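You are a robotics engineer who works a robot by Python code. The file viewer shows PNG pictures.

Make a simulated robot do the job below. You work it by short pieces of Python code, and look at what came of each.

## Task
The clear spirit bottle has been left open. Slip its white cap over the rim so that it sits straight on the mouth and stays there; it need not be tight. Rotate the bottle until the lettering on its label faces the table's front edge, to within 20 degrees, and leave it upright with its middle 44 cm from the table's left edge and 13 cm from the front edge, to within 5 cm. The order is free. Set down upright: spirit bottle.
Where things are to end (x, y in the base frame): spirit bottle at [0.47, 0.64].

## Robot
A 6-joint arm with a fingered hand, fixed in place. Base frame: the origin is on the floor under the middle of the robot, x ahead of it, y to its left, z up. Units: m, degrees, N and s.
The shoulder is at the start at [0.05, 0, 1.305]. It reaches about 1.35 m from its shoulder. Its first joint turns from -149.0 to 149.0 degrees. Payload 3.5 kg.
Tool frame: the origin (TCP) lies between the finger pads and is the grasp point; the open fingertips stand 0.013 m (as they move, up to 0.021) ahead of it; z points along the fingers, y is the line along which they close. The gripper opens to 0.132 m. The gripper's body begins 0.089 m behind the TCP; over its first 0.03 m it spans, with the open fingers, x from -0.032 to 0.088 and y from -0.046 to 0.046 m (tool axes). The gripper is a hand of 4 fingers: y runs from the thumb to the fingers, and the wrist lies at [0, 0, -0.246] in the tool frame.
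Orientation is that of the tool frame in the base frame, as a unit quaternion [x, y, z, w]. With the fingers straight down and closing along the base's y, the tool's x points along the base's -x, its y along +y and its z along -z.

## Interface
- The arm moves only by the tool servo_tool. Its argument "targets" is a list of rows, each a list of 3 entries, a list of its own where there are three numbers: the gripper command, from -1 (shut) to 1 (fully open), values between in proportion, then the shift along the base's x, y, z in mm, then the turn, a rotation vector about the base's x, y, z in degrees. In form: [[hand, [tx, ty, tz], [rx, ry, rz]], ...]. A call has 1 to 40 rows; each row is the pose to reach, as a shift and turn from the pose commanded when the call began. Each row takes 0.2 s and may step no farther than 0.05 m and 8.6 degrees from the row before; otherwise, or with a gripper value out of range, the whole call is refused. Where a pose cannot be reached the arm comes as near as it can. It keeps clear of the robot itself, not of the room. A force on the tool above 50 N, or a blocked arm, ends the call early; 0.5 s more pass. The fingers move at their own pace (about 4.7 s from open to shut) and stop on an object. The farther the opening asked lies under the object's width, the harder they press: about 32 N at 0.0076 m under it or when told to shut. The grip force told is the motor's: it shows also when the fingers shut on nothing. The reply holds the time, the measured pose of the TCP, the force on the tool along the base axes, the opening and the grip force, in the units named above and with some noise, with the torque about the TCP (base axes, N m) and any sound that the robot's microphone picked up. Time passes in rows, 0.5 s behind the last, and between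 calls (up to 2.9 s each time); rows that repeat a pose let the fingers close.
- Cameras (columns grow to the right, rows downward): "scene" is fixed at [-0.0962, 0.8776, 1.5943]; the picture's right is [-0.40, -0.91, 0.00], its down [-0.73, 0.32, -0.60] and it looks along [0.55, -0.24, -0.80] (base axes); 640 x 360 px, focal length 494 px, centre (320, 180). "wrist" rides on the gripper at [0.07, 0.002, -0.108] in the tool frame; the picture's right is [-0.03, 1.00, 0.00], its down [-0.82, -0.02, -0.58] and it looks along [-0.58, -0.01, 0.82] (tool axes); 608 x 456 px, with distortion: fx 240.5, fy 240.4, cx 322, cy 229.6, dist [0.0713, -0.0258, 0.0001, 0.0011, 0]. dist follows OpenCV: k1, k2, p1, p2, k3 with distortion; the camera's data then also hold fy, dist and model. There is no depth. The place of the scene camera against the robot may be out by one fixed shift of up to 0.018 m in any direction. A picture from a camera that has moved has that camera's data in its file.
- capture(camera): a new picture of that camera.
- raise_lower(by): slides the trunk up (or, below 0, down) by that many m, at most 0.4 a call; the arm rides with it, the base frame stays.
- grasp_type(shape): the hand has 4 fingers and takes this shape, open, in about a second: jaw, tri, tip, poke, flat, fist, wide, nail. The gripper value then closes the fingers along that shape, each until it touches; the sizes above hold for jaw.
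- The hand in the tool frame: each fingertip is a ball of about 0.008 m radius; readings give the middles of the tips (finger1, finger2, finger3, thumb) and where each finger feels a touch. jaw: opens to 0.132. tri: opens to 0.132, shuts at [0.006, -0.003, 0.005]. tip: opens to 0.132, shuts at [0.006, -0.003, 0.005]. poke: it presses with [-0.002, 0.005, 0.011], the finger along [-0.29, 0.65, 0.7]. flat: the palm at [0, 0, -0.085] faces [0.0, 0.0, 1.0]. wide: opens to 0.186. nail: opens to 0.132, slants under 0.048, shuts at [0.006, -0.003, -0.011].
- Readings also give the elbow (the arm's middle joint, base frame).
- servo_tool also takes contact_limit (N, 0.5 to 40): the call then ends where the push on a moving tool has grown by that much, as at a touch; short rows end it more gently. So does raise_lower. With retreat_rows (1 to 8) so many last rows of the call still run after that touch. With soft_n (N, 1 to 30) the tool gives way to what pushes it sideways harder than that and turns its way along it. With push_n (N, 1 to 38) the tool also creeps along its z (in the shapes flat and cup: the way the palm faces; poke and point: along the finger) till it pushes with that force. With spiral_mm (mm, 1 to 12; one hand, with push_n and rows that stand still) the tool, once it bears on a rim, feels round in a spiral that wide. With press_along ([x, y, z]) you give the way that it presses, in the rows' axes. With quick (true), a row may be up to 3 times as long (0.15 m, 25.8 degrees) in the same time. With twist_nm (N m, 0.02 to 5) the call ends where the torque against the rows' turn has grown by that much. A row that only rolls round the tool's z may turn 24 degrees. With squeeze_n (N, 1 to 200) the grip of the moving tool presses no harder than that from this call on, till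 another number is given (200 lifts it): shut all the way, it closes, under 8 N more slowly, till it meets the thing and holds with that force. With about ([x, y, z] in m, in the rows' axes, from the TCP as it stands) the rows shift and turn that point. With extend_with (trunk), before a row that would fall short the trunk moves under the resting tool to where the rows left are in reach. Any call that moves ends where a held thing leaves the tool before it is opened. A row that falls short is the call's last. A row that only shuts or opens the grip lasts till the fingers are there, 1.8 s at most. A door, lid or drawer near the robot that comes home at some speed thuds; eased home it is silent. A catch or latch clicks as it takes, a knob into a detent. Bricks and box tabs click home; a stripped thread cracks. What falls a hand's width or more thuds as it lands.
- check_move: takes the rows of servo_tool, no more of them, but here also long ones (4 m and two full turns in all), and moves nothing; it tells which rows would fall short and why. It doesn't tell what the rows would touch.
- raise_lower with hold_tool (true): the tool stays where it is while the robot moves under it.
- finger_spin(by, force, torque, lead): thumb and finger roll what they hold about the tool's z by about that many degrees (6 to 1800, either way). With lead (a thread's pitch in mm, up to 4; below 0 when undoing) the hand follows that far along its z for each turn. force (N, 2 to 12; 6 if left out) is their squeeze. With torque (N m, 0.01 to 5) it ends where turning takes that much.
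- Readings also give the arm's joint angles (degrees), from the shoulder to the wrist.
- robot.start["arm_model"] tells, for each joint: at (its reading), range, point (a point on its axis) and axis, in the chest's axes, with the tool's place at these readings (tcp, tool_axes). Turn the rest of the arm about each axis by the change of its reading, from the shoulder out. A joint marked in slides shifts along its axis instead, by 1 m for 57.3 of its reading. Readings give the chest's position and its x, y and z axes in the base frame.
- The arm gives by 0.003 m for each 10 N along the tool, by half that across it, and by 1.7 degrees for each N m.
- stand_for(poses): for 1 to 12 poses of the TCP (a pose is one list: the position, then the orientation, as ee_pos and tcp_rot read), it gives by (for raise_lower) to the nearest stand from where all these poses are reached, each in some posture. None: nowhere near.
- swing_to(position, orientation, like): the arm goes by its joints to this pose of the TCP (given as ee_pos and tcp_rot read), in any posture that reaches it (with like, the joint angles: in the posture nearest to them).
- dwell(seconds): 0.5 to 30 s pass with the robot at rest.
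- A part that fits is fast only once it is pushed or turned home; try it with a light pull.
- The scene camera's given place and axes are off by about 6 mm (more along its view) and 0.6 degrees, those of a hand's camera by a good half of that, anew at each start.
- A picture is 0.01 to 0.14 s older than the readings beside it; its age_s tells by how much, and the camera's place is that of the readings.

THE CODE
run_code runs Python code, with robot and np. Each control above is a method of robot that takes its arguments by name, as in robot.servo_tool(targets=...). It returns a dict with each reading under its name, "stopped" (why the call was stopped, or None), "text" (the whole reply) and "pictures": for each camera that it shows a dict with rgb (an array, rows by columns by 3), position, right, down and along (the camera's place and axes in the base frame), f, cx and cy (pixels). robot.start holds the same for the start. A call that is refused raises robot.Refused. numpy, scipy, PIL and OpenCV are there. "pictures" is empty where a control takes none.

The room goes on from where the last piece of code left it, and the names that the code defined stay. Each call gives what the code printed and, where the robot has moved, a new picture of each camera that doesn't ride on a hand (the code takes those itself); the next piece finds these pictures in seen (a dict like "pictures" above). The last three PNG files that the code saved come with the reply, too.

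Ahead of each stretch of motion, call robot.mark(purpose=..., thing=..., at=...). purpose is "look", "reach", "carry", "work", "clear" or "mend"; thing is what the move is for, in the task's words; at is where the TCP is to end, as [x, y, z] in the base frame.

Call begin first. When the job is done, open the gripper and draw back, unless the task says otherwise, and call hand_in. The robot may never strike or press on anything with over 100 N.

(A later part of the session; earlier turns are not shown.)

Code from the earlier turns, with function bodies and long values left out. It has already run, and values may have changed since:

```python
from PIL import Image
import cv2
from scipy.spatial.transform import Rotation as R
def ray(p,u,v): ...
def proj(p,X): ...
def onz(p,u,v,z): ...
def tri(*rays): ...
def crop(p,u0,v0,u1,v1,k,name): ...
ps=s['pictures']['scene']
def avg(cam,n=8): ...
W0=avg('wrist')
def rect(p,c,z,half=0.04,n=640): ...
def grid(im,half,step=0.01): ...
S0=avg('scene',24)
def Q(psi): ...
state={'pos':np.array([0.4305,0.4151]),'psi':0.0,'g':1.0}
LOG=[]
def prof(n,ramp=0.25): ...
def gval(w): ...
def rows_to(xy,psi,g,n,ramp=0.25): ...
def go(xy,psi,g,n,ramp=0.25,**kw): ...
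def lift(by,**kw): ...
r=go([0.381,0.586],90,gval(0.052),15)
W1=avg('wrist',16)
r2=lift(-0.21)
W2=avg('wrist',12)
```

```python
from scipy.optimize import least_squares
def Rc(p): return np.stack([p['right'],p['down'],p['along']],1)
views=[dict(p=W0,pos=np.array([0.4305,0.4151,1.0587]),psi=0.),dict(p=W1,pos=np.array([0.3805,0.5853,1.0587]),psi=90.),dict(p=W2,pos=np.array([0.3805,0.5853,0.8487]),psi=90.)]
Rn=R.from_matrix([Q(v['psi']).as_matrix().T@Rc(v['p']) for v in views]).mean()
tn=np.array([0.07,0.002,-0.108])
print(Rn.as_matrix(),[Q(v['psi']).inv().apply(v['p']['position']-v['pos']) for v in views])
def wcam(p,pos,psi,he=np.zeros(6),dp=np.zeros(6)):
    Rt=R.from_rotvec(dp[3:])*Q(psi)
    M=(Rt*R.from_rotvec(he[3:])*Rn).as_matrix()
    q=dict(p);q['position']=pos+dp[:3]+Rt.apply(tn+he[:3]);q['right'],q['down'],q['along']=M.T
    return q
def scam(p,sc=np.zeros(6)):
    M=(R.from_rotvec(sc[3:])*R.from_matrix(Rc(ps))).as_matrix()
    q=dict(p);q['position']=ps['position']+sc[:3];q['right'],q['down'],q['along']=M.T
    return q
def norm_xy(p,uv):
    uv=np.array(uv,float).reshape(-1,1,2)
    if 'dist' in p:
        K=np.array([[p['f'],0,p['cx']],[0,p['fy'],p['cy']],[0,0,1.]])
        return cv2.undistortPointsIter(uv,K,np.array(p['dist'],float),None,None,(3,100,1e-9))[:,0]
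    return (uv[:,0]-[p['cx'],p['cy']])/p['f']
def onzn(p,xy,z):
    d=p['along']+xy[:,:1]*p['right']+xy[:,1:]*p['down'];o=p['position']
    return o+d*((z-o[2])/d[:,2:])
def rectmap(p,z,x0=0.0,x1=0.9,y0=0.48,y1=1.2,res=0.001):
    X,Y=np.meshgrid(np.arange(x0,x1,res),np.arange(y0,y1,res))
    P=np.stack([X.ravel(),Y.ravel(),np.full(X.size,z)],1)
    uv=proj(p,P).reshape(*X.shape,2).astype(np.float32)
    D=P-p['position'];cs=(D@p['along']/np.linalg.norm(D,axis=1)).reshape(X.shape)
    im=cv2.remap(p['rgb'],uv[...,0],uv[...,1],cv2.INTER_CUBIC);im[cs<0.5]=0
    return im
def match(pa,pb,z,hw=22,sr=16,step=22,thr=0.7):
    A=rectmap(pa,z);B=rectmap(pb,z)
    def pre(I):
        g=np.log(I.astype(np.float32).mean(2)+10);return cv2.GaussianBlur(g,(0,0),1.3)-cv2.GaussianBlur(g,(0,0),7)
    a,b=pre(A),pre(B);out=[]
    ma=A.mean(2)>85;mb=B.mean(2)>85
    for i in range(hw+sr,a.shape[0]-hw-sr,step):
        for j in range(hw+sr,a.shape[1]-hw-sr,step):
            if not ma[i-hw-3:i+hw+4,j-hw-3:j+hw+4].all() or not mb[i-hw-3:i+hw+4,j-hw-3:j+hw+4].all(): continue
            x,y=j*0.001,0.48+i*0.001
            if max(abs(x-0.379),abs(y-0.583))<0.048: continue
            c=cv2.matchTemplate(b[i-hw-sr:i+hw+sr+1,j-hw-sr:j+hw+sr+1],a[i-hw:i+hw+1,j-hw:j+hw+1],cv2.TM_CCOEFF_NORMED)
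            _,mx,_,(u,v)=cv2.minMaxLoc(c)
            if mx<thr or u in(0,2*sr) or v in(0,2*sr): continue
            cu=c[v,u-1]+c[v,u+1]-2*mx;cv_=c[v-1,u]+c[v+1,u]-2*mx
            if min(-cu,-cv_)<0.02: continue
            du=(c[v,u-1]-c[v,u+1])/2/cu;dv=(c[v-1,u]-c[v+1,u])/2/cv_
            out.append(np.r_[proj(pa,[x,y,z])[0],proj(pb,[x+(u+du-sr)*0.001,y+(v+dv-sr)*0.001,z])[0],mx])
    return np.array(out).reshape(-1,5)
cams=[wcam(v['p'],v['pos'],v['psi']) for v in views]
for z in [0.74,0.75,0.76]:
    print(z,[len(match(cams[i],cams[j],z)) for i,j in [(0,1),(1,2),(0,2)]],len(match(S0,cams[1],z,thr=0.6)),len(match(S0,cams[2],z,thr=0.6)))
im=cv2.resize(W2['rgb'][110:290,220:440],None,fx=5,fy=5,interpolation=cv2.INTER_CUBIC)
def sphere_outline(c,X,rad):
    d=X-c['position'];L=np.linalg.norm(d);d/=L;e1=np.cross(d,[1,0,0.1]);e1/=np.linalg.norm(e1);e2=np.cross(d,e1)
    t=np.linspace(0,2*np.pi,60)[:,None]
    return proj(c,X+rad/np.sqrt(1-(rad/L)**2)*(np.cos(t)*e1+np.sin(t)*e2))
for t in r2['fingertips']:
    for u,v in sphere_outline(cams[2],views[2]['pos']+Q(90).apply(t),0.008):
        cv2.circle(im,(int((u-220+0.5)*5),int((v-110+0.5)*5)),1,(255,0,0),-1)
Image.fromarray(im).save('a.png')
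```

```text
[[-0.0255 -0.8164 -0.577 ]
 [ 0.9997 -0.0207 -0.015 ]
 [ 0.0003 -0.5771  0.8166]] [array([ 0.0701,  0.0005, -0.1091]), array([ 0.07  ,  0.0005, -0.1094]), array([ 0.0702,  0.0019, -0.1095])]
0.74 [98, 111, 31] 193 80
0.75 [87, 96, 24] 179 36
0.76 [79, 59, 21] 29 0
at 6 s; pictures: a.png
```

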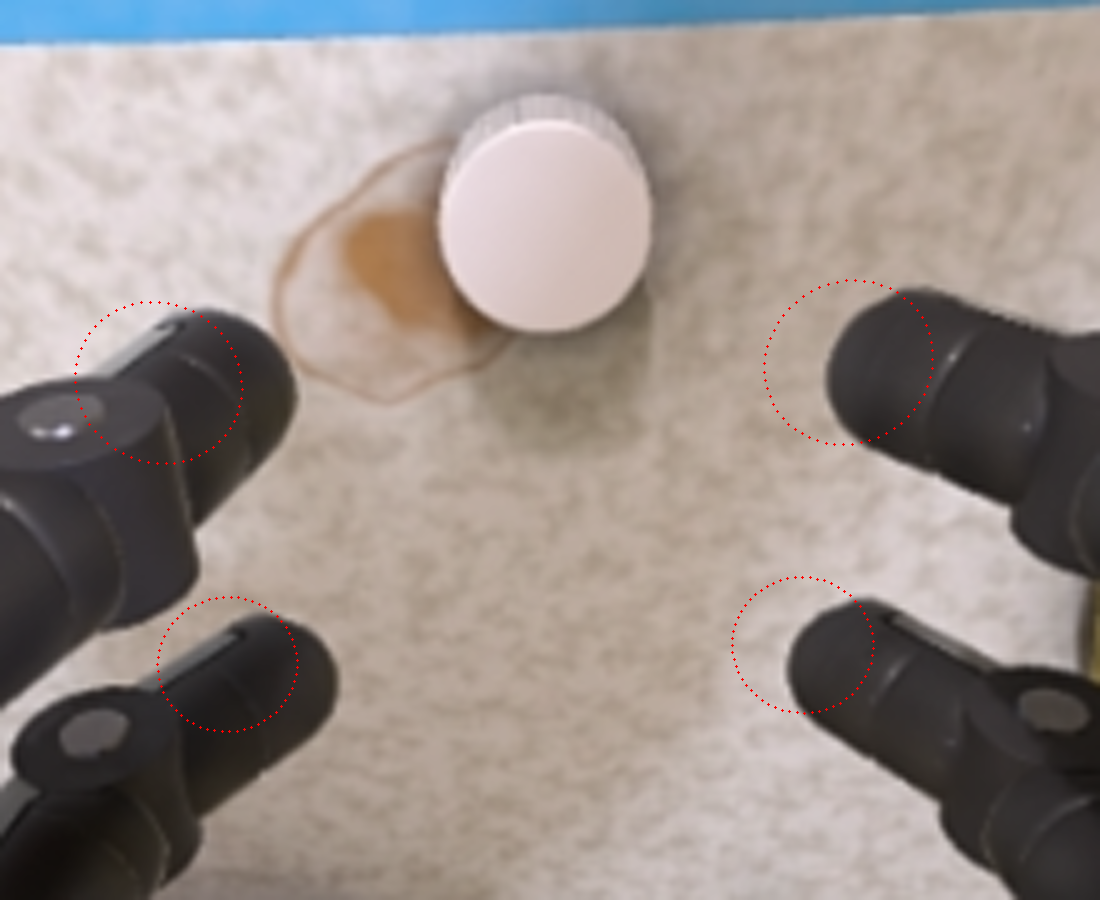

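```python
from scipy.ndimage import map_coordinates, gaussian_filter
def radial_edges(rgb,c,r0,r1,angs,sign=1,sig=0.6,chan=None):
    g=gaussian_filter(rgb.astype(float).mean(2) if chan is None else chan,sig);out=[]
    rr=np.arange(r0,r1,0.05)
    for a in np.radians(angs):
        u=c[0]+rr*np.cos(a);v=c[1]+rr*np.sin(a)
        d=np.gradient(map_coordinates(g,[v,u],order=3))*sign;k=np.argmax(d);out.append([u[k],v[k]])
    return np.array(out)
f5=lambda x,y:(220+x/5-0.5,110+y/5-0.5)
tipobs=[]
ft=np.array(r2['fingertips'])
tipobs.append((ft[0],radial_edges(W2['rgb'],f5(912,370),11,21,np.arange(120,285,15))))
tipobs.append((ft[1],radial_edges(W2['rgb'],f5(860,668),9,19,np.arange(135,290,15))))
tipobs.append((ft[2],radial_edges(W2['rgb'],f5(270,682),9,19,np.arange(-110,45,15))))
tipobs.append((ft[3],radial_edges(W1['rgb'],f5(215,390),11,21,np.arange(-110,45,15))))
cams=[wcam(v['p'],v['pos'],v['psi']) for v in views]
def allmatches(cams,sc,z,pairs,spairs,sr=16):
    M=[]
    for i,j in pairs:
        m=match(cams[i],cams[j],z,sr=sr)
        if len(m): M.append((i,j,norm_xy(cams[i],m[:,:2]),norm_xy(cams[j],m[:,2:4])))
    for j in spairs:
        m=match(sc,cams[j],z,thr=0.6,sr=sr)
        if len(m): M.append((-1,j,norm_xy(sc,m[:,:2]),norm_xy(cams[j],m[:,2:4])))
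    return M
M=allmatches(cams,S0,0.74,[(0,1),(1,2),(0,2)],[0,1,2])
def unpack(x):
    he=x[:6];sc=x[6:12];zt=x[12]
    cs=[wcam(v['p'],v['pos'],v['psi'],he,x[14+6*i:20+6*i]) for i,v in enumerate(views)]+[scam(S0,sc)]
    return he,sc,zt,cs
def resid(x,wt=1,parts=False):
    he,sc,zt,cs=unpack(x);a=[];b=[]
    for i,j,xa,xb in M: a.append(((onzn(cs[i],xa,zt)-onzn(cs[j],xb,zt))[:,:2]/0.0005).ravel())
    Mc=(R.from_rotvec(he[3:])*Rn).as_matrix();o=tn+he[:3]
    for t,uv in tipobs:
        xy=norm_xy(W2,uv);d=np.c_[xy,np.ones(len(xy))]@Mc.T;d/=np.linalg.norm(d,axis=1)[:,None]
        b.append(wt*(np.linalg.norm(np.cross(t-o,d),axis=1)-x[13])/0.0008)
    pr=[he[:3]/0.004,he[3:]/0.008,sc[:3]/0.012,sc[3:]/0.012,[(x[13]-0.008)/0.0003]]+[np.r_[x[14+6*i:17+6*i]/0.0005,x[17+6*i:20+6*i]/0.0015] for i in range(len(views))]
    if parts: return a,b
    return np.concatenate(a+b+pr)
for wt in [0,1]:
    x0=np.zeros(14+6*len(views));x0[12]=0.745;x0[13]=0.008
    sol=least_squares(resid,x0,args=(wt,),loss='soft_l1',x_scale=0.001);X=sol.x
    he,sc,zt,cs=unpack(X);a,b=resid(X,1,True)
    print(wt,'he',he[:3],np.degrees(he[3:]),'sc',sc[:3],np.degrees(sc[3:]),'zt',zt,X[13]);print(X[14:].reshape(-1,6))
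    print([round(np.median(abs(q))*0.5,2) for q in a],[round(np.std(q)*0.8,2) for q in b])
    print('cap',tri(ray(cs[0],445.8,66.2),ray(cs[1],325.3,109.5),ray(cs[2],*f5(546,226)),ray(cs[-1],355.3,209.1)))
```

```text
0 he [ 0.0003 -0.0036 -0.0009] [0.0899 0.0002 0.0114] sc [-0.0074 -0.0143 -0.0089] [ 0.1435 -0.587   0.0825] zt 0.7480690428225335 0.008
[[-0.     -0.     -0.      0.0018 -0.0032  0.0004]
 [-0.0007 -0.0002 -0.001  -0.0004 -0.0023  0.0005]
 [ 0.0009  0.0002  0.0012 -0.0013  0.0001 -0.0011]]
[np.float64(0.06), np.float64(0.08), np.float64(0.1), np.float64(0.09), np.float64(0.17), np.float64(0.12)] [np.float64(1.09), np.float64(1.9), np.float64(1.93), np.float64(1.03)]
cap (array([0.3796, 0.5791, 0.7647]), [0.0007237726410923146, 0.00029286056290061207, 0.0006231152157225466, 0.00024193867394423])
1 he [-0.0004 -0.0053  0.0046] [0.0887 0.009  0.0492] sc [-0.0092 -0.0108 -0.0108] [ 0.1404 -0.5762  0.0293] zt 0.7400284126399196 0.008124753760785171
[[ 0.0002  0.001   0.0001  0.0032 -0.0035  0.0003]
 [-0.0012 -0.0005 -0.0005 -0.0002 -0.0022  0.0003]
 [ 0.0004 -0.0001  0.0003 -0.0012  0.0001 -0.0013]]
[np.float64(0.06), np.float64(0.08), np.float64(0.09), np.float64(0.09), np.float64(0.17), np.float64(0.12)] [np.float64(0.2), np.float64(0.36), np.float64(0.17), np.float64(0.24)]
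cap (array([0.3808, 0.58  , 0.7567]), [0.000679474832490993, 0.0002711379807939049, 0.0005998289530098727, 0.0002441874665858191])
at 6 s; pictures: none, as the robot has not moved
```

```python
robot.mark(purpose='reach',thing='white cap',at=[0.381,0.580,0.7555])
r3=lift(-0.093,contact_limit=4)
W3=avg('wrist',12);S3=avg('scene')
crop(W3,220,110,440,290,5,'a.png');crop(S3,315,165,395,235,12,'b.png')
```

```text
time_s: 12.7
ee_pos: [0.3817, 0.5861, 0.7556]
tcp_rot: [-0.707, 0.708, 0.0, -0.001]
ft_force: [-0.1, -0.4, -0.5]
torque: [-0.01, 0.03, -0.03]
grip_width: 0.0519
gripper_force: 0.1
shape: jaw
fingertips: [[0.0185, 0.0341, 0.0047], [-0.0175, 0.0339, 0.0055], [-0.0182, -0.0341, 0.0049], [0.0181, -0.035, 0.0047]]
joint angles: [-60.5, 0.0, 5.6, 5.5, 0.0, -90.1, -119.4]
elbow: [0.3325, 0.4982, 1.0036]
trunk travel left (down, up): [-0.667, 0.303]
chest position: [0.0006, 0.0004, 1.002]
chest axes: [[1.0, 0.0, 0.0], [0.0, 1.0, -0.0001], [0.0, 0.0001, 1.0]]
at 13 s; pictures: scene, a.png, b.png
```

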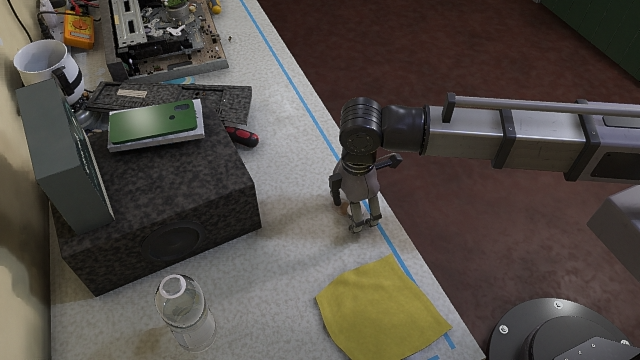

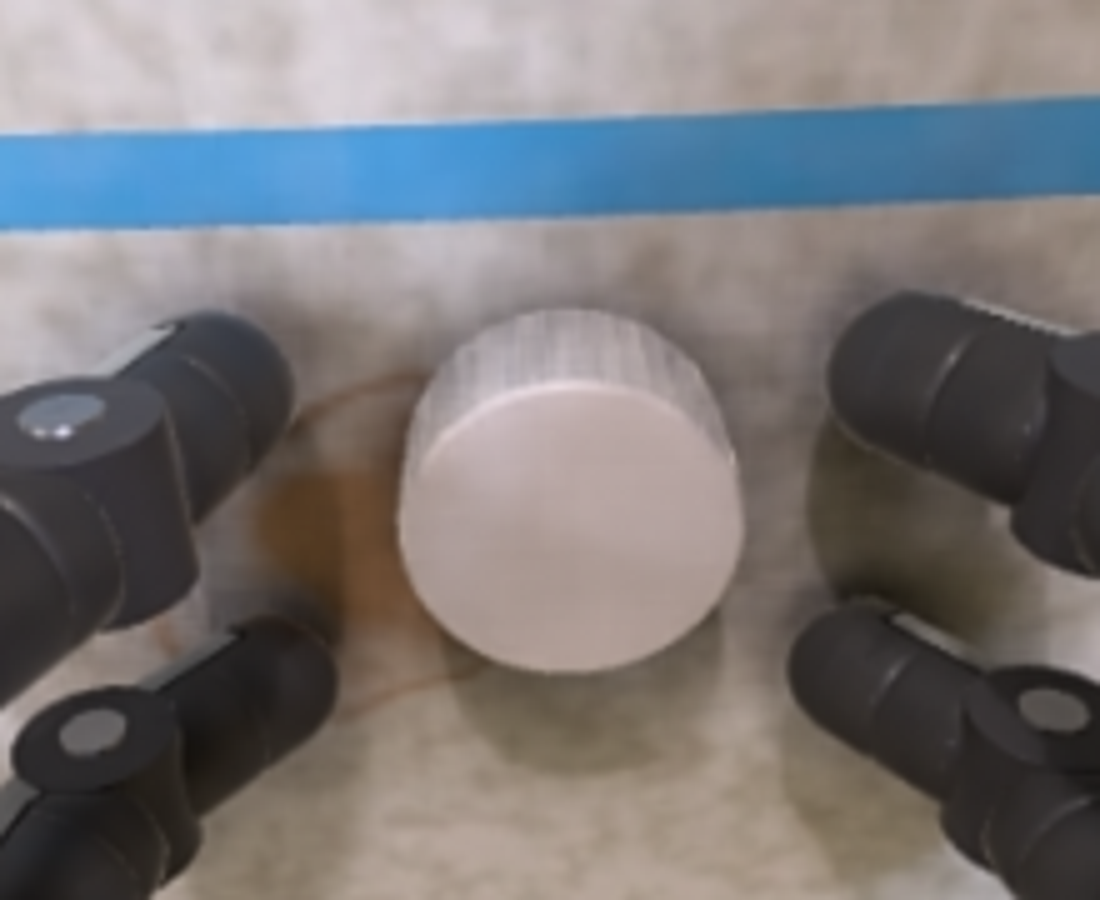

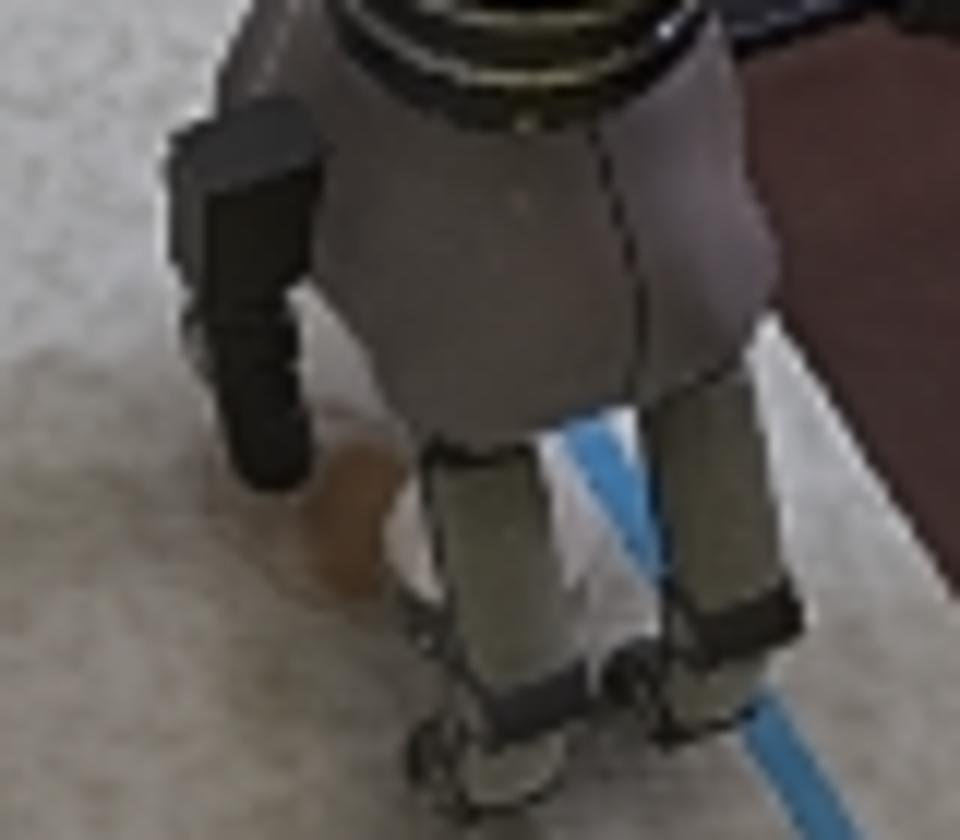

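```python
views.append(dict(p=W3,pos=np.array([0.3805,0.5853,0.7557]),psi=90.))
def runBA(pairs,spairs,sr=8):
    global X,M,he,sc,zt,cs
    X=np.r_[X,np.zeros(14+6*len(views)-len(X))]
    he,sc,zt,cs=unpack(X)
    M=allmatches(cs,cs[-1],zt,pairs,spairs,sr=sr)
    X=least_squares(resid,X,loss='soft_l1',x_scale=0.001).x
    he,sc,zt,cs=unpack(X);a,b=resid(X,1,True)
    print('he',he[:3],np.degrees(he[3:]),'sc',sc[:3],np.degrees(sc[3:]),'zt',zt,X[13]);print(X[14:].reshape(-1,6))
    print([(m[0],m[1],len(q)//2,round(float(np.median(abs(q))*0.5),2)) for m,q in zip(M,a)])
runBA([(0,1),(1,2),(0,2),(2,3),(1,3)],[0,1,2,3])
def circfit(P):
    A=np.c_[2*P[:,:2],np.ones(len(P))];s_=np.linalg.lstsq(A,(P[:,:2]**2).sum(1),rcond=None)[0]
    x=np.r_[s_[:2],np.sqrt(s_[2]+s_[0]**2+s_[1]**2)]
    f=lambda x:np.linalg.norm(P[:,:2]-x[:2],axis=1)-x[2]
    x=least_squares(f,x,loss='soft_l1',f_scale=0.0002).x
    return x,np.median(abs(f(x)))
e1=radial_edges(W1['rgb'],(325.3,109.5),8,17,np.arange(0,360,10),-1)
e2=radial_edges(W2['rgb'],f5(546,226),18,24,np.arange(0,360,10),-1)
e3=np.r_[radial_edges(W3['rgb'],f5(572,525),26,38,np.arange(0,185,10),-1),radial_edges(W3['rgb'],f5(572,525),27,34,np.arange(230,315,10),-1)]
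for z in [0.755,0.757,0.759]:
    print(z,[circfit(onzn(cs[i],norm_xy(cs[i],e),z))[0] for i,e in [(1,e1),(2,e2),(3,e3)]])
print('near base edge',onz(cs[3],*f5(565,309),zt),'tcp',views[3]['pos']+X[32:35])
```

```text
he [-0.0004 -0.0056  0.0043] [ 0.021   0.0863 -0.0099] sc [-0.0095 -0.0104 -0.0113] [ 0.0624 -0.5574  0.087 ] zt 0.740065890517845 0.008103982592252874
[[ 0.0001  0.0014  0.0001  0.0011 -0.0043  0.0005]
 [-0.0015 -0.0003 -0.0004  0.0002 -0.0024  0.0006]
 [-0.     -0.0001  0.0002 -0.0004 -0.0003 -0.0008]
 [ 0.0006 -0.0001  0.     -0.0015  0.0012 -0.0007]]
[(0, 1, 101, 0.05), (1, 2, 110, 0.08), (0, 2, 30, 0.07), (2, 3, 27, 0.05), (1, 3, 34, 0.06), (-1, 0, 106, 0.11), (-1, 1, 189, 0.13), (-1, 2, 84, 0.1), (-1, 3, 41, 0.09)]
0.755 [array([0.3806, 0.5799, 0.0175]), array([0.3804, 0.5806, 0.0174]), array([0.3804, 0.5815, 0.0176])]
0.757 [array([0.3806, 0.5796, 0.0174]), array([0.3804, 0.58  , 0.0172]), array([0.3805, 0.5802, 0.0172])]
0.759 [array([0.3806, 0.5793, 0.0173]), array([0.3805, 0.5793, 0.0171]), array([0.3806, 0.5789, 0.0169])]
near base edge [0.3805 0.5629 0.7401] tcp [0.3811 0.5852 0.7557]
at 13 s; pictures: none, as the robot has not moved
```

```python
g0=state['g']
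rows=[[g0,[-0.3,-3.0,0],[0,0,0]],[g0,[-0.5,-5.4,0],[0,0,0]]]+[[-1,[-0.5,-5.4,0],[0,0,0]]]*2
r4=robot.servo_tool(targets=rows,squeeze_n=12);print(r4['text'])
state['pos']=state['pos']+[-0.0005,-0.0054];state['g']=-1
W4=avg('wrist',12)
crop(W4,220,110,440,290,5,'a.png')
```

```text
time_s: 15.5
ee_pos: [0.3797, 0.5795, 0.7542]
tcp_rot: [-0.707, 0.708, 0.0, -0.001]
ft_force: [1.8, -0.2, 0.5]
mean force: [0.36, -0.5, 0.17]
torque: [-0.01, -0.01, 0.02]
grip_width: 0.01
gripper_force: 8.9
shape: jaw
fingertips: [[0.0177, 0.0133, 0.004], [-0.0185, 0.0134, 0.005], [-0.0182, -0.0119, 0.0045], [0.0204, -0.01, 0.0052]]
touch: [[0.0134, 0.0102, 0.0039], [-0.0136, 0.0098, 0.0058], [-0.0139, -0.0084, 0.0036], [0.0151, -0.0055, 0.0046]]
joint angles: [-60.4, 0.0, 5.5, 5.3, 0.0, -90.1, -119.6]
elbow: [0.3319, 0.4926, 1.0012]
joints allow a turn about the tool's z of: [290.0, -50.0]
trunk travel left (down, up): [-0.667, 0.303]
chest position: [0.0006, 0.0004, 1.0021]
chest axes: [[1.0, 0.0, 0.0], [0.0, 1.0, 0.0], [0.0, 0.0, 1.0]]
at 16 s; pictures: scene, a.png
```

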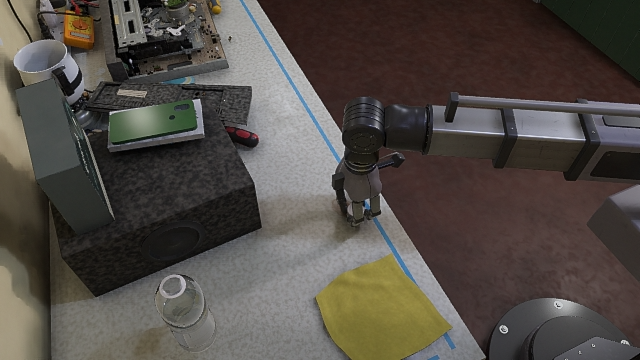

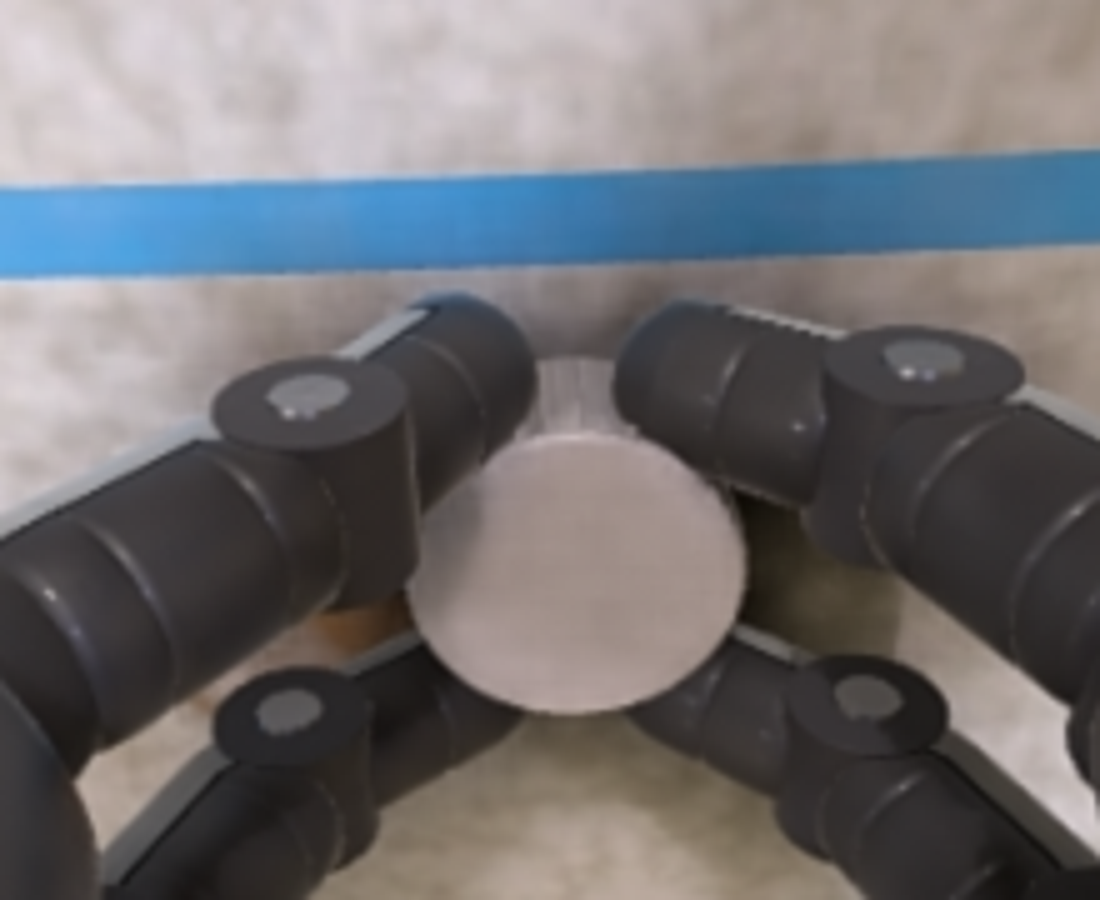

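```python
fr=lambda x,y:(345+(850-x)/10-0.5,255+(1150-y)/10-0.5)
print('ring',tri(ray(cs[-1],140+32.7-0.5,260+26.2-0.5),ray(cs[1],*fr(334,187))))
ring=tri(ray(cs[-1],140+32.7-0.5,260+26.2-0.5),ray(cs[1],*fr(334,187)))[0]
ax=(ring,np.array([0,0,1.]))
for n,q in dict(toplft=(222,100),toprt=(392,88),ringl=(226,198),ringr=(442,178),shl=(192,350),shr=(582,400),waistl=(250,560),waistr=(600,560),lowl=(370,900),lowr=(662,860)).items():
    P,e=tri(ray(cs[1],*fr(*q)),ax);print(n,P[2].round(4),round(e[0]*2,4))
e4=np.r_[radial_edges(W4['rgb'],f5(578,573),25,38,np.arange(0,170,10),-1),radial_edges(W4['rgb'],f5(578,573),26,31,np.arange(260,285,5),-1)]
c4=wcam(W4,np.array([0,0,0.7557]),90,he)
print('cap in hand',circfit(onzn(c4,norm_xy(c4,e4),0.758)))
```

```text
ring (array([0.2644, 0.9383, 0.933 ]), [7.167328431139556e-05, 7.167328431130019e-05])
toplft 0.9497 0.0141
toprt 0.9481 0.0136
ringl 0.9341 0.0181
ringr 0.9325 0.0185
shl 0.9095 0.0315
shr 0.889 0.0354
waistl 0.8668 0.0334
waistr 0.8539 0.0331
lowl 0.778 0.0318
lowr 0.7735 0.0343
cap in hand (array([-0.001 , -0.    ,  0.0172]), np.float64(6.728664203242349e-05))
at 16 s; pictures: none, as the robot has not moved
```

```python
robot.mark(purpose='carry',thing='white cap',at=[0.265,0.938,0.95])
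r5=lift(0.25)
W5=avg('wrist',8)
assert r5['gripper_force']>3 and r5['grip_width']>0.006
r6=go([0.292,0.828],90,-1,12)
W6=avg('wrist',16);S6=avg('scene',12)
crop(W5,0,0,608,456,2,'b.png');crop(W6,0,0,608,456,2,'a.png')
```

```text
time_s: 18.9
ee_pos: [0.3809, 0.5802, 1.0058]
tcp_rot: [-0.707, 0.708, 0.0, -0.001]
ft_force: [-0.8, 0.8, 0.4]
torque: [-0.03, -0.03, 0.0]
grip_width: 0.0103
gripper_force: 8.5
shape: jaw
fingertips: [[0.0176, 0.013, 0.0051], [-0.0183, 0.0141, 0.0036], [-0.0182, -0.0119, 0.0041], [0.019, -0.0101, 0.0038]]
touch: [[0.014, 0.011, 0.004], [-0.0136, 0.0107, 0.0036], [-0.0142, -0.0084, 0.0037], [0.0148, -0.0077, 0.0039]]
joint angles: [-60.4, 0.0, 5.4, 5.3, 0.0, -90.1, -119.6]
elbow: [0.3303, 0.4937, 1.2507]
trunk travel left (down, up): [-0.917, 0.053]
chest position: [-0.0009, 0.0011, 1.2524]
chest axes: [[1.0, 0.0, 0.0], [0.0, 1.0, 0.0], [0.0, 0.0, 1.0]]
time_s: 21.8
ee_pos: [0.2917, 0.8278, 1.006]
tcp_rot: [-0.707, 0.708, 0.0, -0.001]
ft_force: [-0.1, 0.9, 0.2]
torque: [0.02, 0.01, -0.02]
grip_width: 0.01
gripper_force: 8.5
shape: jaw
fingertips: [[0.0176, 0.013, 0.0051], [-0.0184, 0.0139, 0.0051], [-0.018, -0.0118, 0.0052], [0.019, -0.0101, 0.0038]]
touch: [[0.0141, 0.0101, 0.0045], [-0.014, 0.0089, 0.0041], [-0.014, -0.007, 0.005], [0.0153, -0.0069, 0.0038]]
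joint angles: [-73.7, 0.0, 11.0, 10.9, 0.0, -90.1, -106.2]
elbow: [0.265, 0.7309, 1.2509]
joints allow a turn about the tool's z of: [270.0, -60.0]
trunk travel left (down, up): [-0.917, 0.053]
chest position: [-0.0009, 0.0011, 1.2525]
chest axes: [[1.0, 0.0, 0.0], [0.0, 1.0, 0.0], [0.0, 0.0, 1.0]]
at 22 s; pictures: scene, b.png, a.png
```

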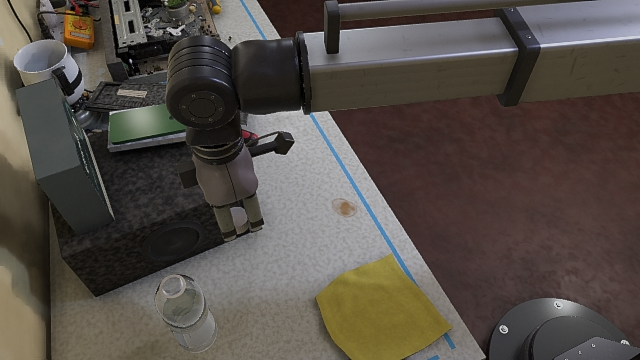

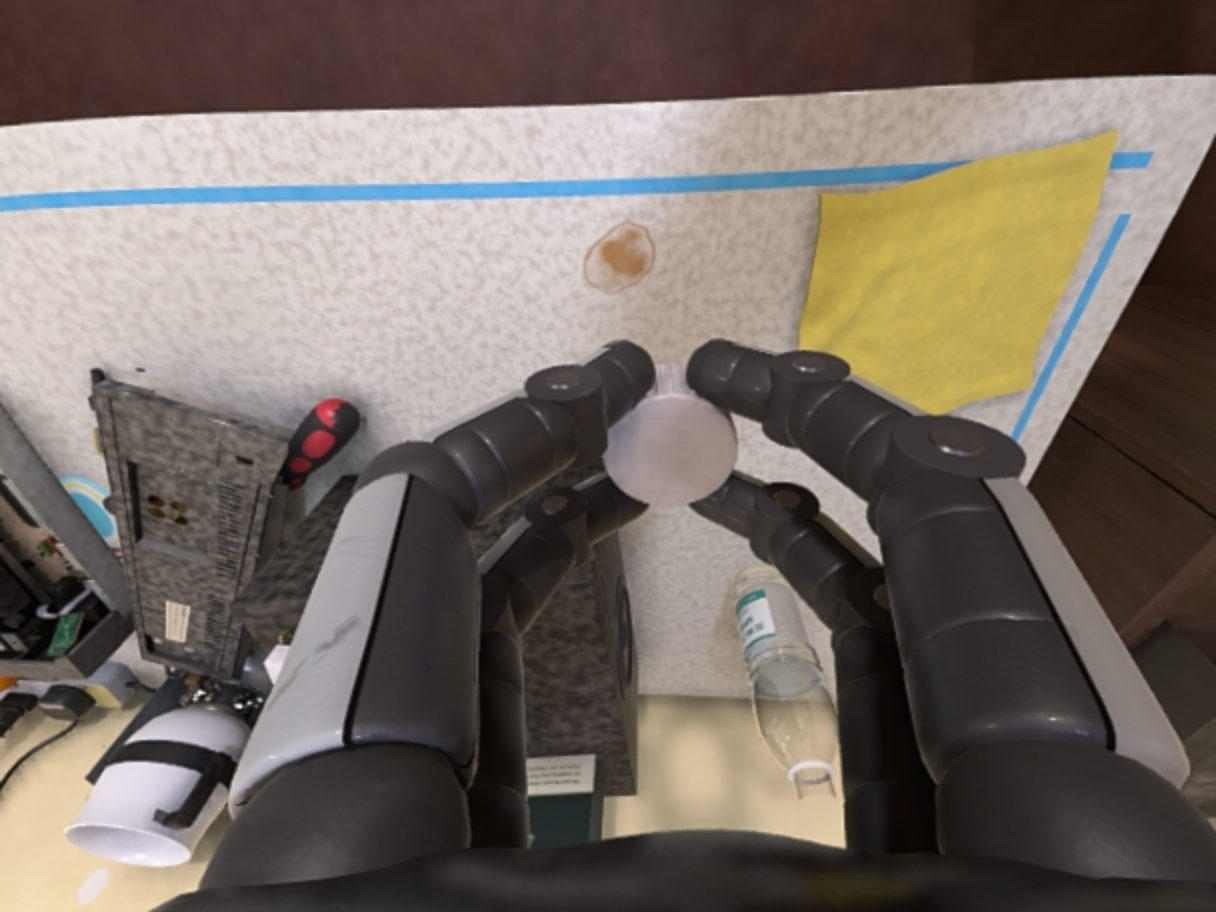

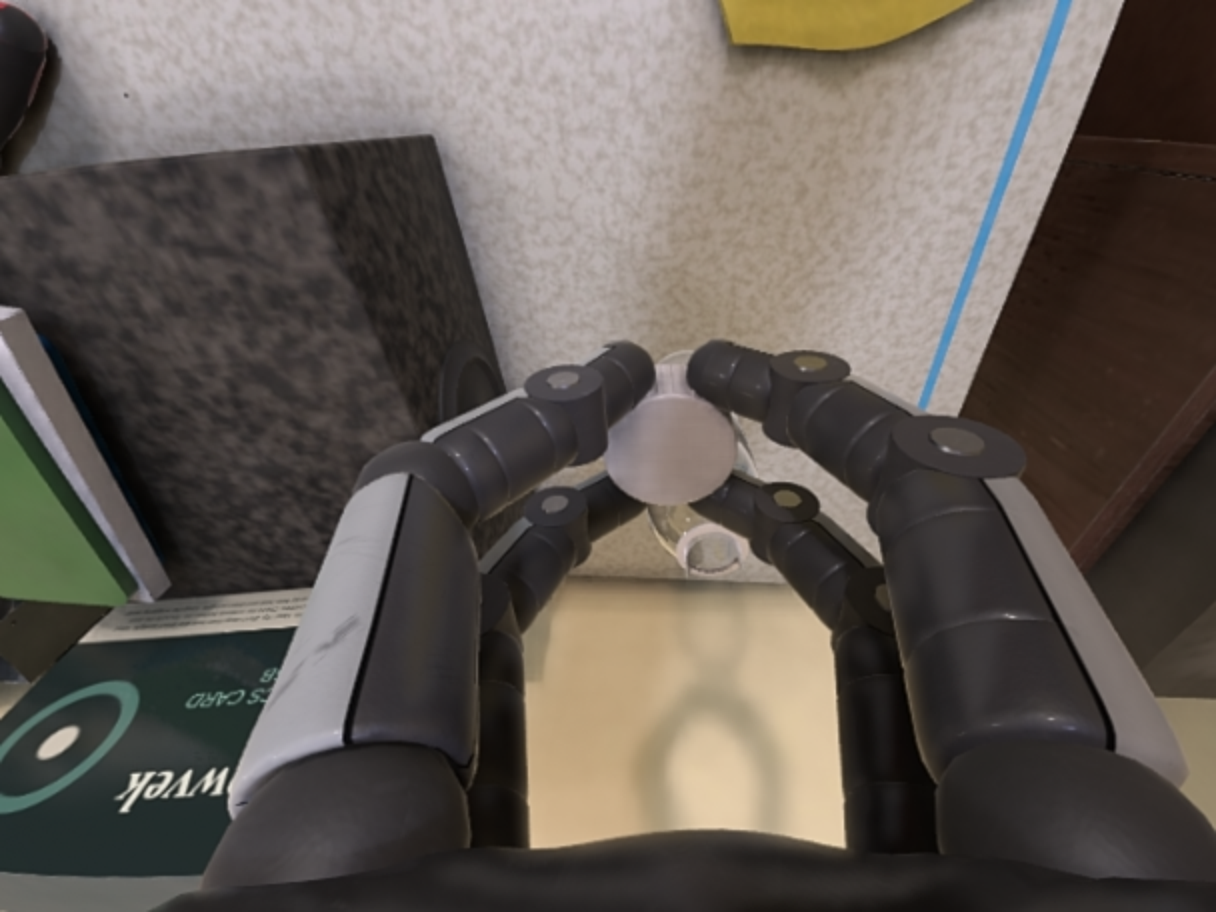

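```python
views.append(dict(p=W5,pos=np.array([0.3803,0.5800,1.0057]),psi=90.))
views.append(dict(p=W6,pos=np.array([0.2917,0.8275,1.0057]),psi=90.))
PAIRS=[(0,1),(1,2),(0,2),(2,3),(1,3),(1,4),(2,4),(4,5),(1,5),(2,5)]
runBA(PAIRS,[0,1,2,3,4,5])
def overlay(c,circs,box,k):
    u0,v0,u1,v1=box
    im=cv2.resize(c['rgb'][v0:v1,u0:u1],None,fx=k,fy=k,interpolation=cv2.INTER_CUBIC)
    t=np.linspace(0,2*np.pi,37)
    for (x,y,z,rad,col) in circs:
        for u,v in proj(c,np.c_[x+rad*np.cos(t),y+rad*np.sin(t),np.full(len(t),z)]):
            cv2.circle(im,(int((u-u0+0.5)*k),int((v-v0+0.5)*k)),1,col,-1)
    return im
def around(c,P,h):
    u,v=proj(c,P)[0];return (int(u)-h,int(v)-h,int(u)+h,int(v)+h)
B=np.array([0.2644,0.9383])
circs=[(*B,0.933,0.0183,(255,0,0)),(*B,0.949,0.014,(0,0,255))]
Image.fromarray(np.vstack([np.hstack([overlay(cs[i],circs,around(cs[i],[*B,0.94],25),14) for i in ii]) for ii in [(1,4),(5,-1)]])).save('a.png')
def unwrap(c,B,rad,a0,a1,z0,z1,res=0.00012):
    A,Z=np.meshgrid(np.arange(np.radians(a0),np.radians(a1),res/rad),np.arange(z1,z0,-res))
    P=np.stack([B[0]+rad*np.cos(A.ravel()),B[1]+rad*np.sin(A.ravel()),Z.ravel()],1)
    uv=proj(c,P).reshape(*A.shape,2).astype(np.float32)
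    im=cv2.remap(c['rgb'],uv[...,0],uv[...,1],cv2.INTER_CUBIC)
    for a in range(int(np.ceil(a0/10)*10),int(a1),10):
        x=int(np.radians(a-a0)*rad/res);cv2.line(im,(x,0),(x,10),(255,0,0),1);cv2.putText(im,str(a),(x-14,24),0,0.4,(255,0,0),1)
    return im
Image.fromarray(np.vstack([unwrap(cs[i],B,0.033,-100,20,0.755,0.835,0.00015) for i in (2,4)])).save('b.png')
```

```text
he [-0.0002 -0.0052  0.0042] [0.1401 0.0284 0.1391] sc [-0.01   -0.0122 -0.011 ] [ 0.2515 -0.6752  0.0068] zt 0.740365125789032 0.008085020714115144
[[ 0.      0.0013  0.0002  0.0034 -0.0056  0.0003]
 [-0.0014 -0.0004 -0.0007  0.001  -0.0034  0.0008]
 [ 0.0009  0.0002  0.0002 -0.0005  0.0002 -0.0006]
 [ 0.0016  0.0002  0.0001 -0.0022  0.0024 -0.0006]
 [-0.0006 -0.0001 -0.0008  0.0017 -0.0029 -0.0003]
 [-0.0001 -0.0005  0.0007 -0.0032  0.0001 -0.0001]]
[(0, 1, 102, 0.05), (1, 2, 109, 0.08), (0, 2, 31, 0.08), (2, 3, 27, 0.05), (1, 3, 36, 0.07), (1, 4, 176, 0.05), (2, 4, 71, 0.11), (4, 5, 3, 0.2), (1, 5, 31, 0.11), (2, 5, 33, 0.13), (-1, 0, 105, 0.13), (-1, 1, 190, 0.21), (-1, 2, 84, 0.16), (-1, 3, 40, 0.12), (-1, 4, 123, 0.21), (-1, 5, 50, 0.08)]
at 22 s; pictures: a.png, b.png
```

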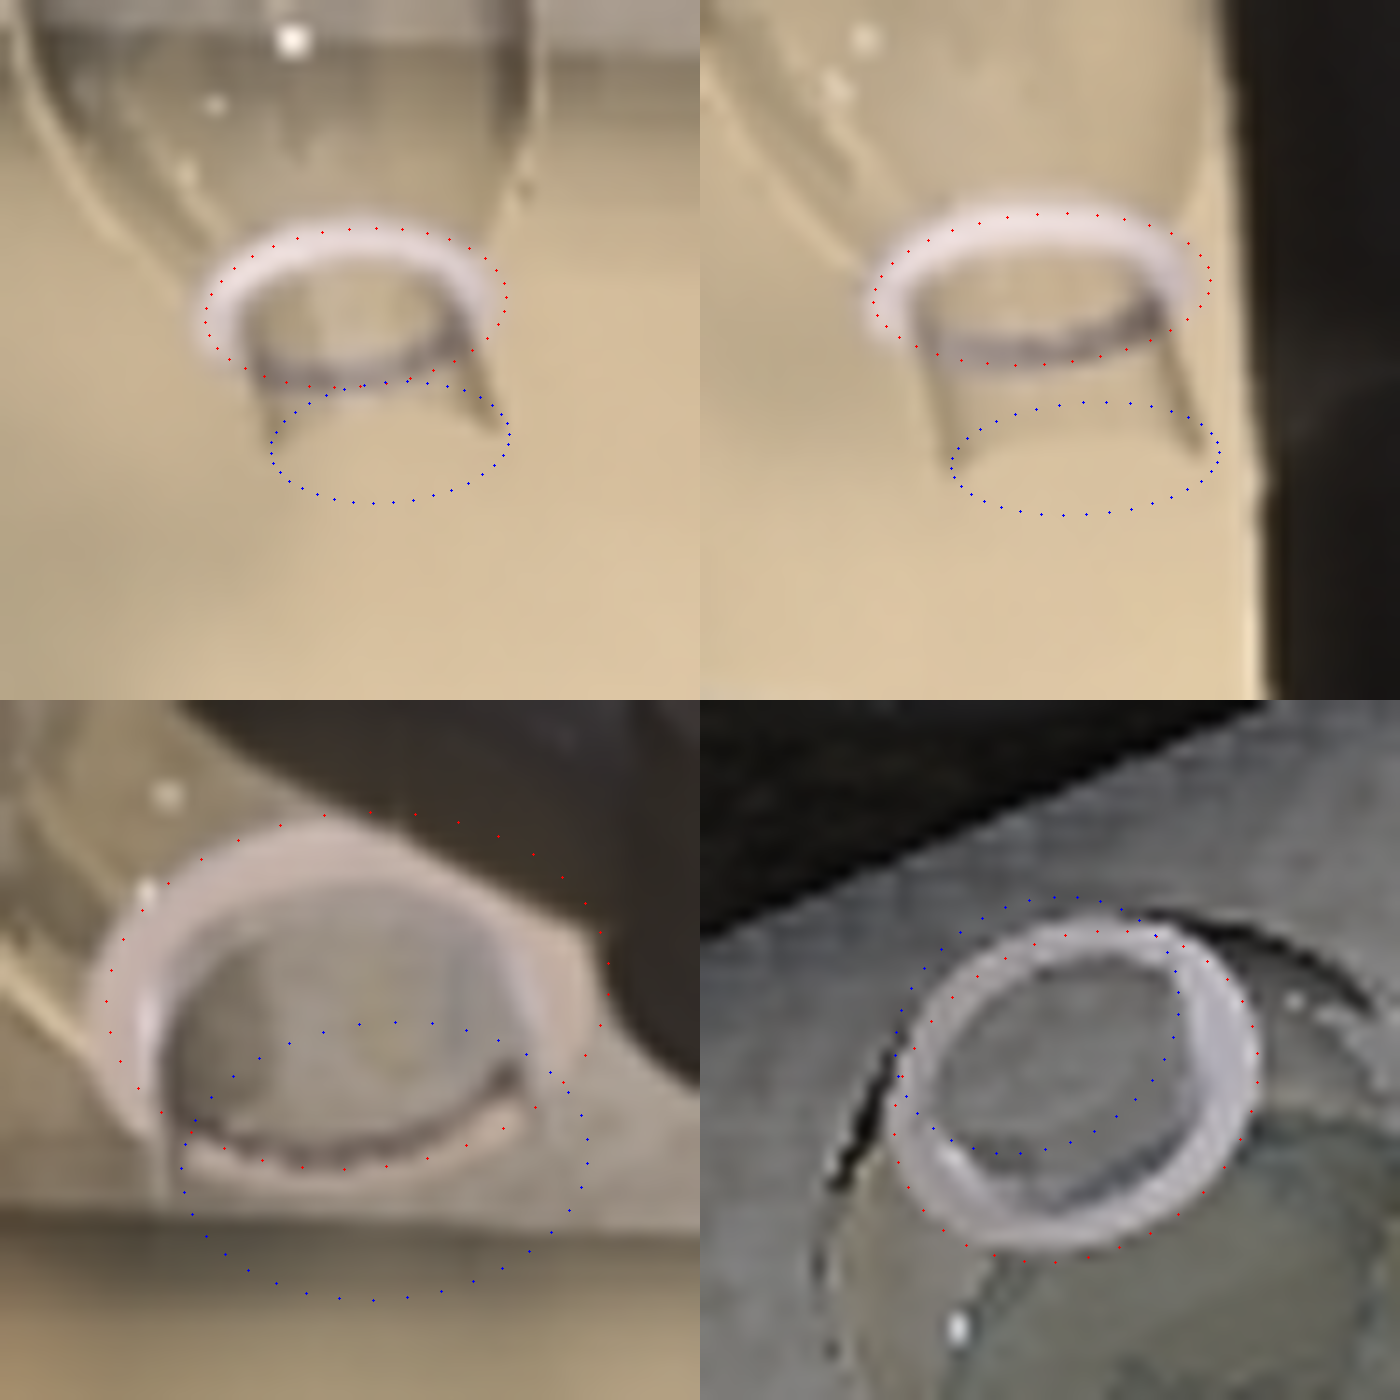

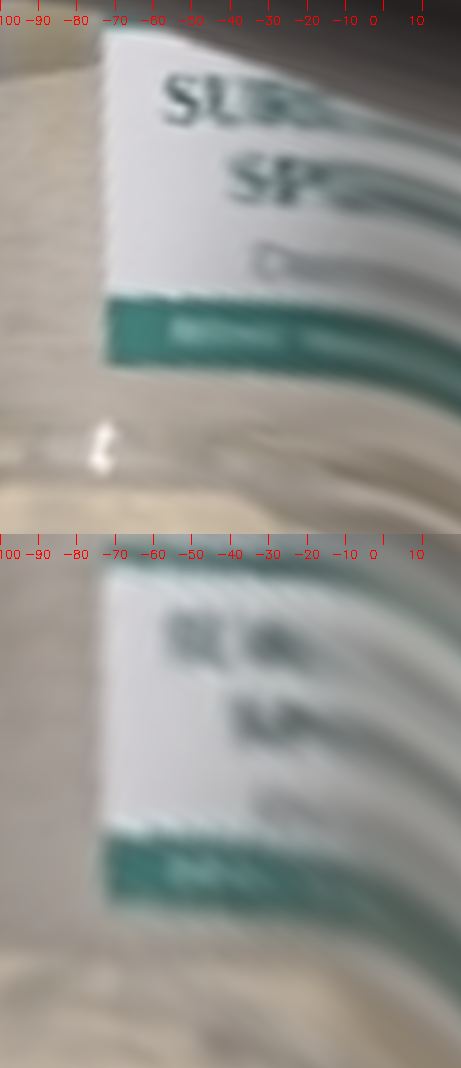

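```python
NI=7
def rawmatches(cams,z,pairs,spairs,sr=8):
    out=[]
    for i,j in list(pairs)+[(-1,j) for j in spairs]:
        m=match(cams[i],cams[j],z,sr=sr,thr=0.7)
        if len(m): out.append((i,j,m[:,:2],m[:,2:4]))
    return out
def intr(c,k):
    c=dict(c);c['f']=c['f']*(1+k[0]);c['cx']=c['cx']+k[1]*240;c['cy']=c['cy']+k[2]*240
    if 'fy' in c: c['fy']=c['fy']*(1+k[0]);c['dist']=np.array(c['dist'])+[k[3],0,0,0,0]
    return c
def unpack2(y):
    k=y[:NI];he,sc,zt,cs=unpack(y[NI:])
    return he,sc,zt,[intr(c,k[:4]) for c in cs[:-1]]+[intr(cs[-1],k[4:])]
def resid2(y,parts=False):
    he,sc,zt,cs=unpack2(y);x=y[NI:];a=[];b=[]
    for i,j,ua,ub in MR: a.append(((onzn(cs[i],norm_xy(cs[i],ua),zt)-onzn(cs[j],norm_xy(cs[j],ub),zt))[:,:2]/0.0003).ravel())
    Mc=(R.from_rotvec(he[3:])*Rn).as_matrix();o=tn+he[:3]
    for t,uv in tipobs:
        xy=norm_xy(cs[0],uv);d=np.c_[xy,np.ones(len(xy))]@Mc.T;d/=np.linalg.norm(d,axis=1)[:,None]
        b.append((np.linalg.norm(np.cross(t-o,d),axis=1)-x[13])/0.0008)
    pr=[y[:NI]/0.01,he[:3]/0.004,he[3:]/0.008,sc[:3]/0.012,sc[3:]/0.012,[(x[13]-0.008)/0.0003]]+[np.r_[x[14+6*i:17+6*i]/0.0005,x[17+6*i:20+6*i]/0.0007] for i in range(len(views))]
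    if parts: return a,b
    return np.concatenate(a+b+pr)
Y=np.r_[np.zeros(NI),X]
def runBA2(pairs,spairs):
    global Y,MR,he,sc,zt,cs
    Y=np.r_[Y,np.zeros(NI+14+6*len(views)-len(Y))]
    he,sc,zt,cs=unpack2(Y)
    MR=rawmatches(cs,zt,pairs,spairs)
    Y=least_squares(resid2,Y,loss='soft_l1',x_scale=0.001).x
    he,sc,zt,cs=unpack2(Y);a,b=resid2(Y,True)
    print('intr',Y[:NI],'he',he[:3],np.degrees(he[3:]),'sc',sc[:3],np.degrees(sc[3:]),'zt',zt);print(Y[NI+14:].reshape(-1,6))
    print([(m[0],m[1],len(q)//2,round(float(np.median(abs(q))*0.3),2)) for m,q in zip(MR,a)])
runBA2(PAIRS,[0,1,2,3,4,5])
B=np.array([0.2658,0.9380])
circs=[(*B,0.932,0.018,(255,0,0)),(*B,0.950,0.0137,(0,0,255))]
Image.fromarray(np.vstack([np.hstack([overlay(cs[i],circs,around(cs[i],[*B,0.94],25),14) for i in ii]) for ii in [(1,4),(5,-1)]])).save('a.png')
```

```text
intr [-0.0051 -0.005  -0.008   0.0009  0.0102  0.007   0.0083] he [-0.0011 -0.006   0.0062] [-0.0044  0.3965  0.1918] sc [-0.0128 -0.0044 -0.0048] [-0.1752 -0.2598 -0.2136] zt 0.742153312537913
[[ 0.0004  0.0003 -0.0003  0.0018  0.0005  0.0004]
 [-0.0003  0.0003 -0.0015  0.0004 -0.0016  0.001 ]
 [-0.     -0.0002  0.0017  0.0005 -0.0001 -0.0003]
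 [ 0.0001 -0.0004  0.0027 -0.0003  0.0012 -0.0002]
 [-0.0001  0.0003 -0.001   0.0014 -0.0015 -0.0001]
 [ 0.     -0.0003  0.0003 -0.0043  0.0002 -0.001 ]]
[(0, 1, 101, 0.07), (1, 2, 109, 0.08), (0, 2, 30, 0.07), (2, 3, 28, 0.05), (1, 3, 36, 0.05), (1, 4, 180, 0.05), (2, 4, 69, 0.09), (4, 5, 3, 0.28), (1, 5, 31, 0.07), (2, 5, 33, 0.1), (-1, 0, 107, 0.09), (-1, 1, 185, 0.16), (-1, 2, 82, 0.14), (-1, 3, 35, 0.08), (-1, 4, 117, 0.18), (-1, 5, 49, 0.09)]
at 22 s; pictures: a.png
```

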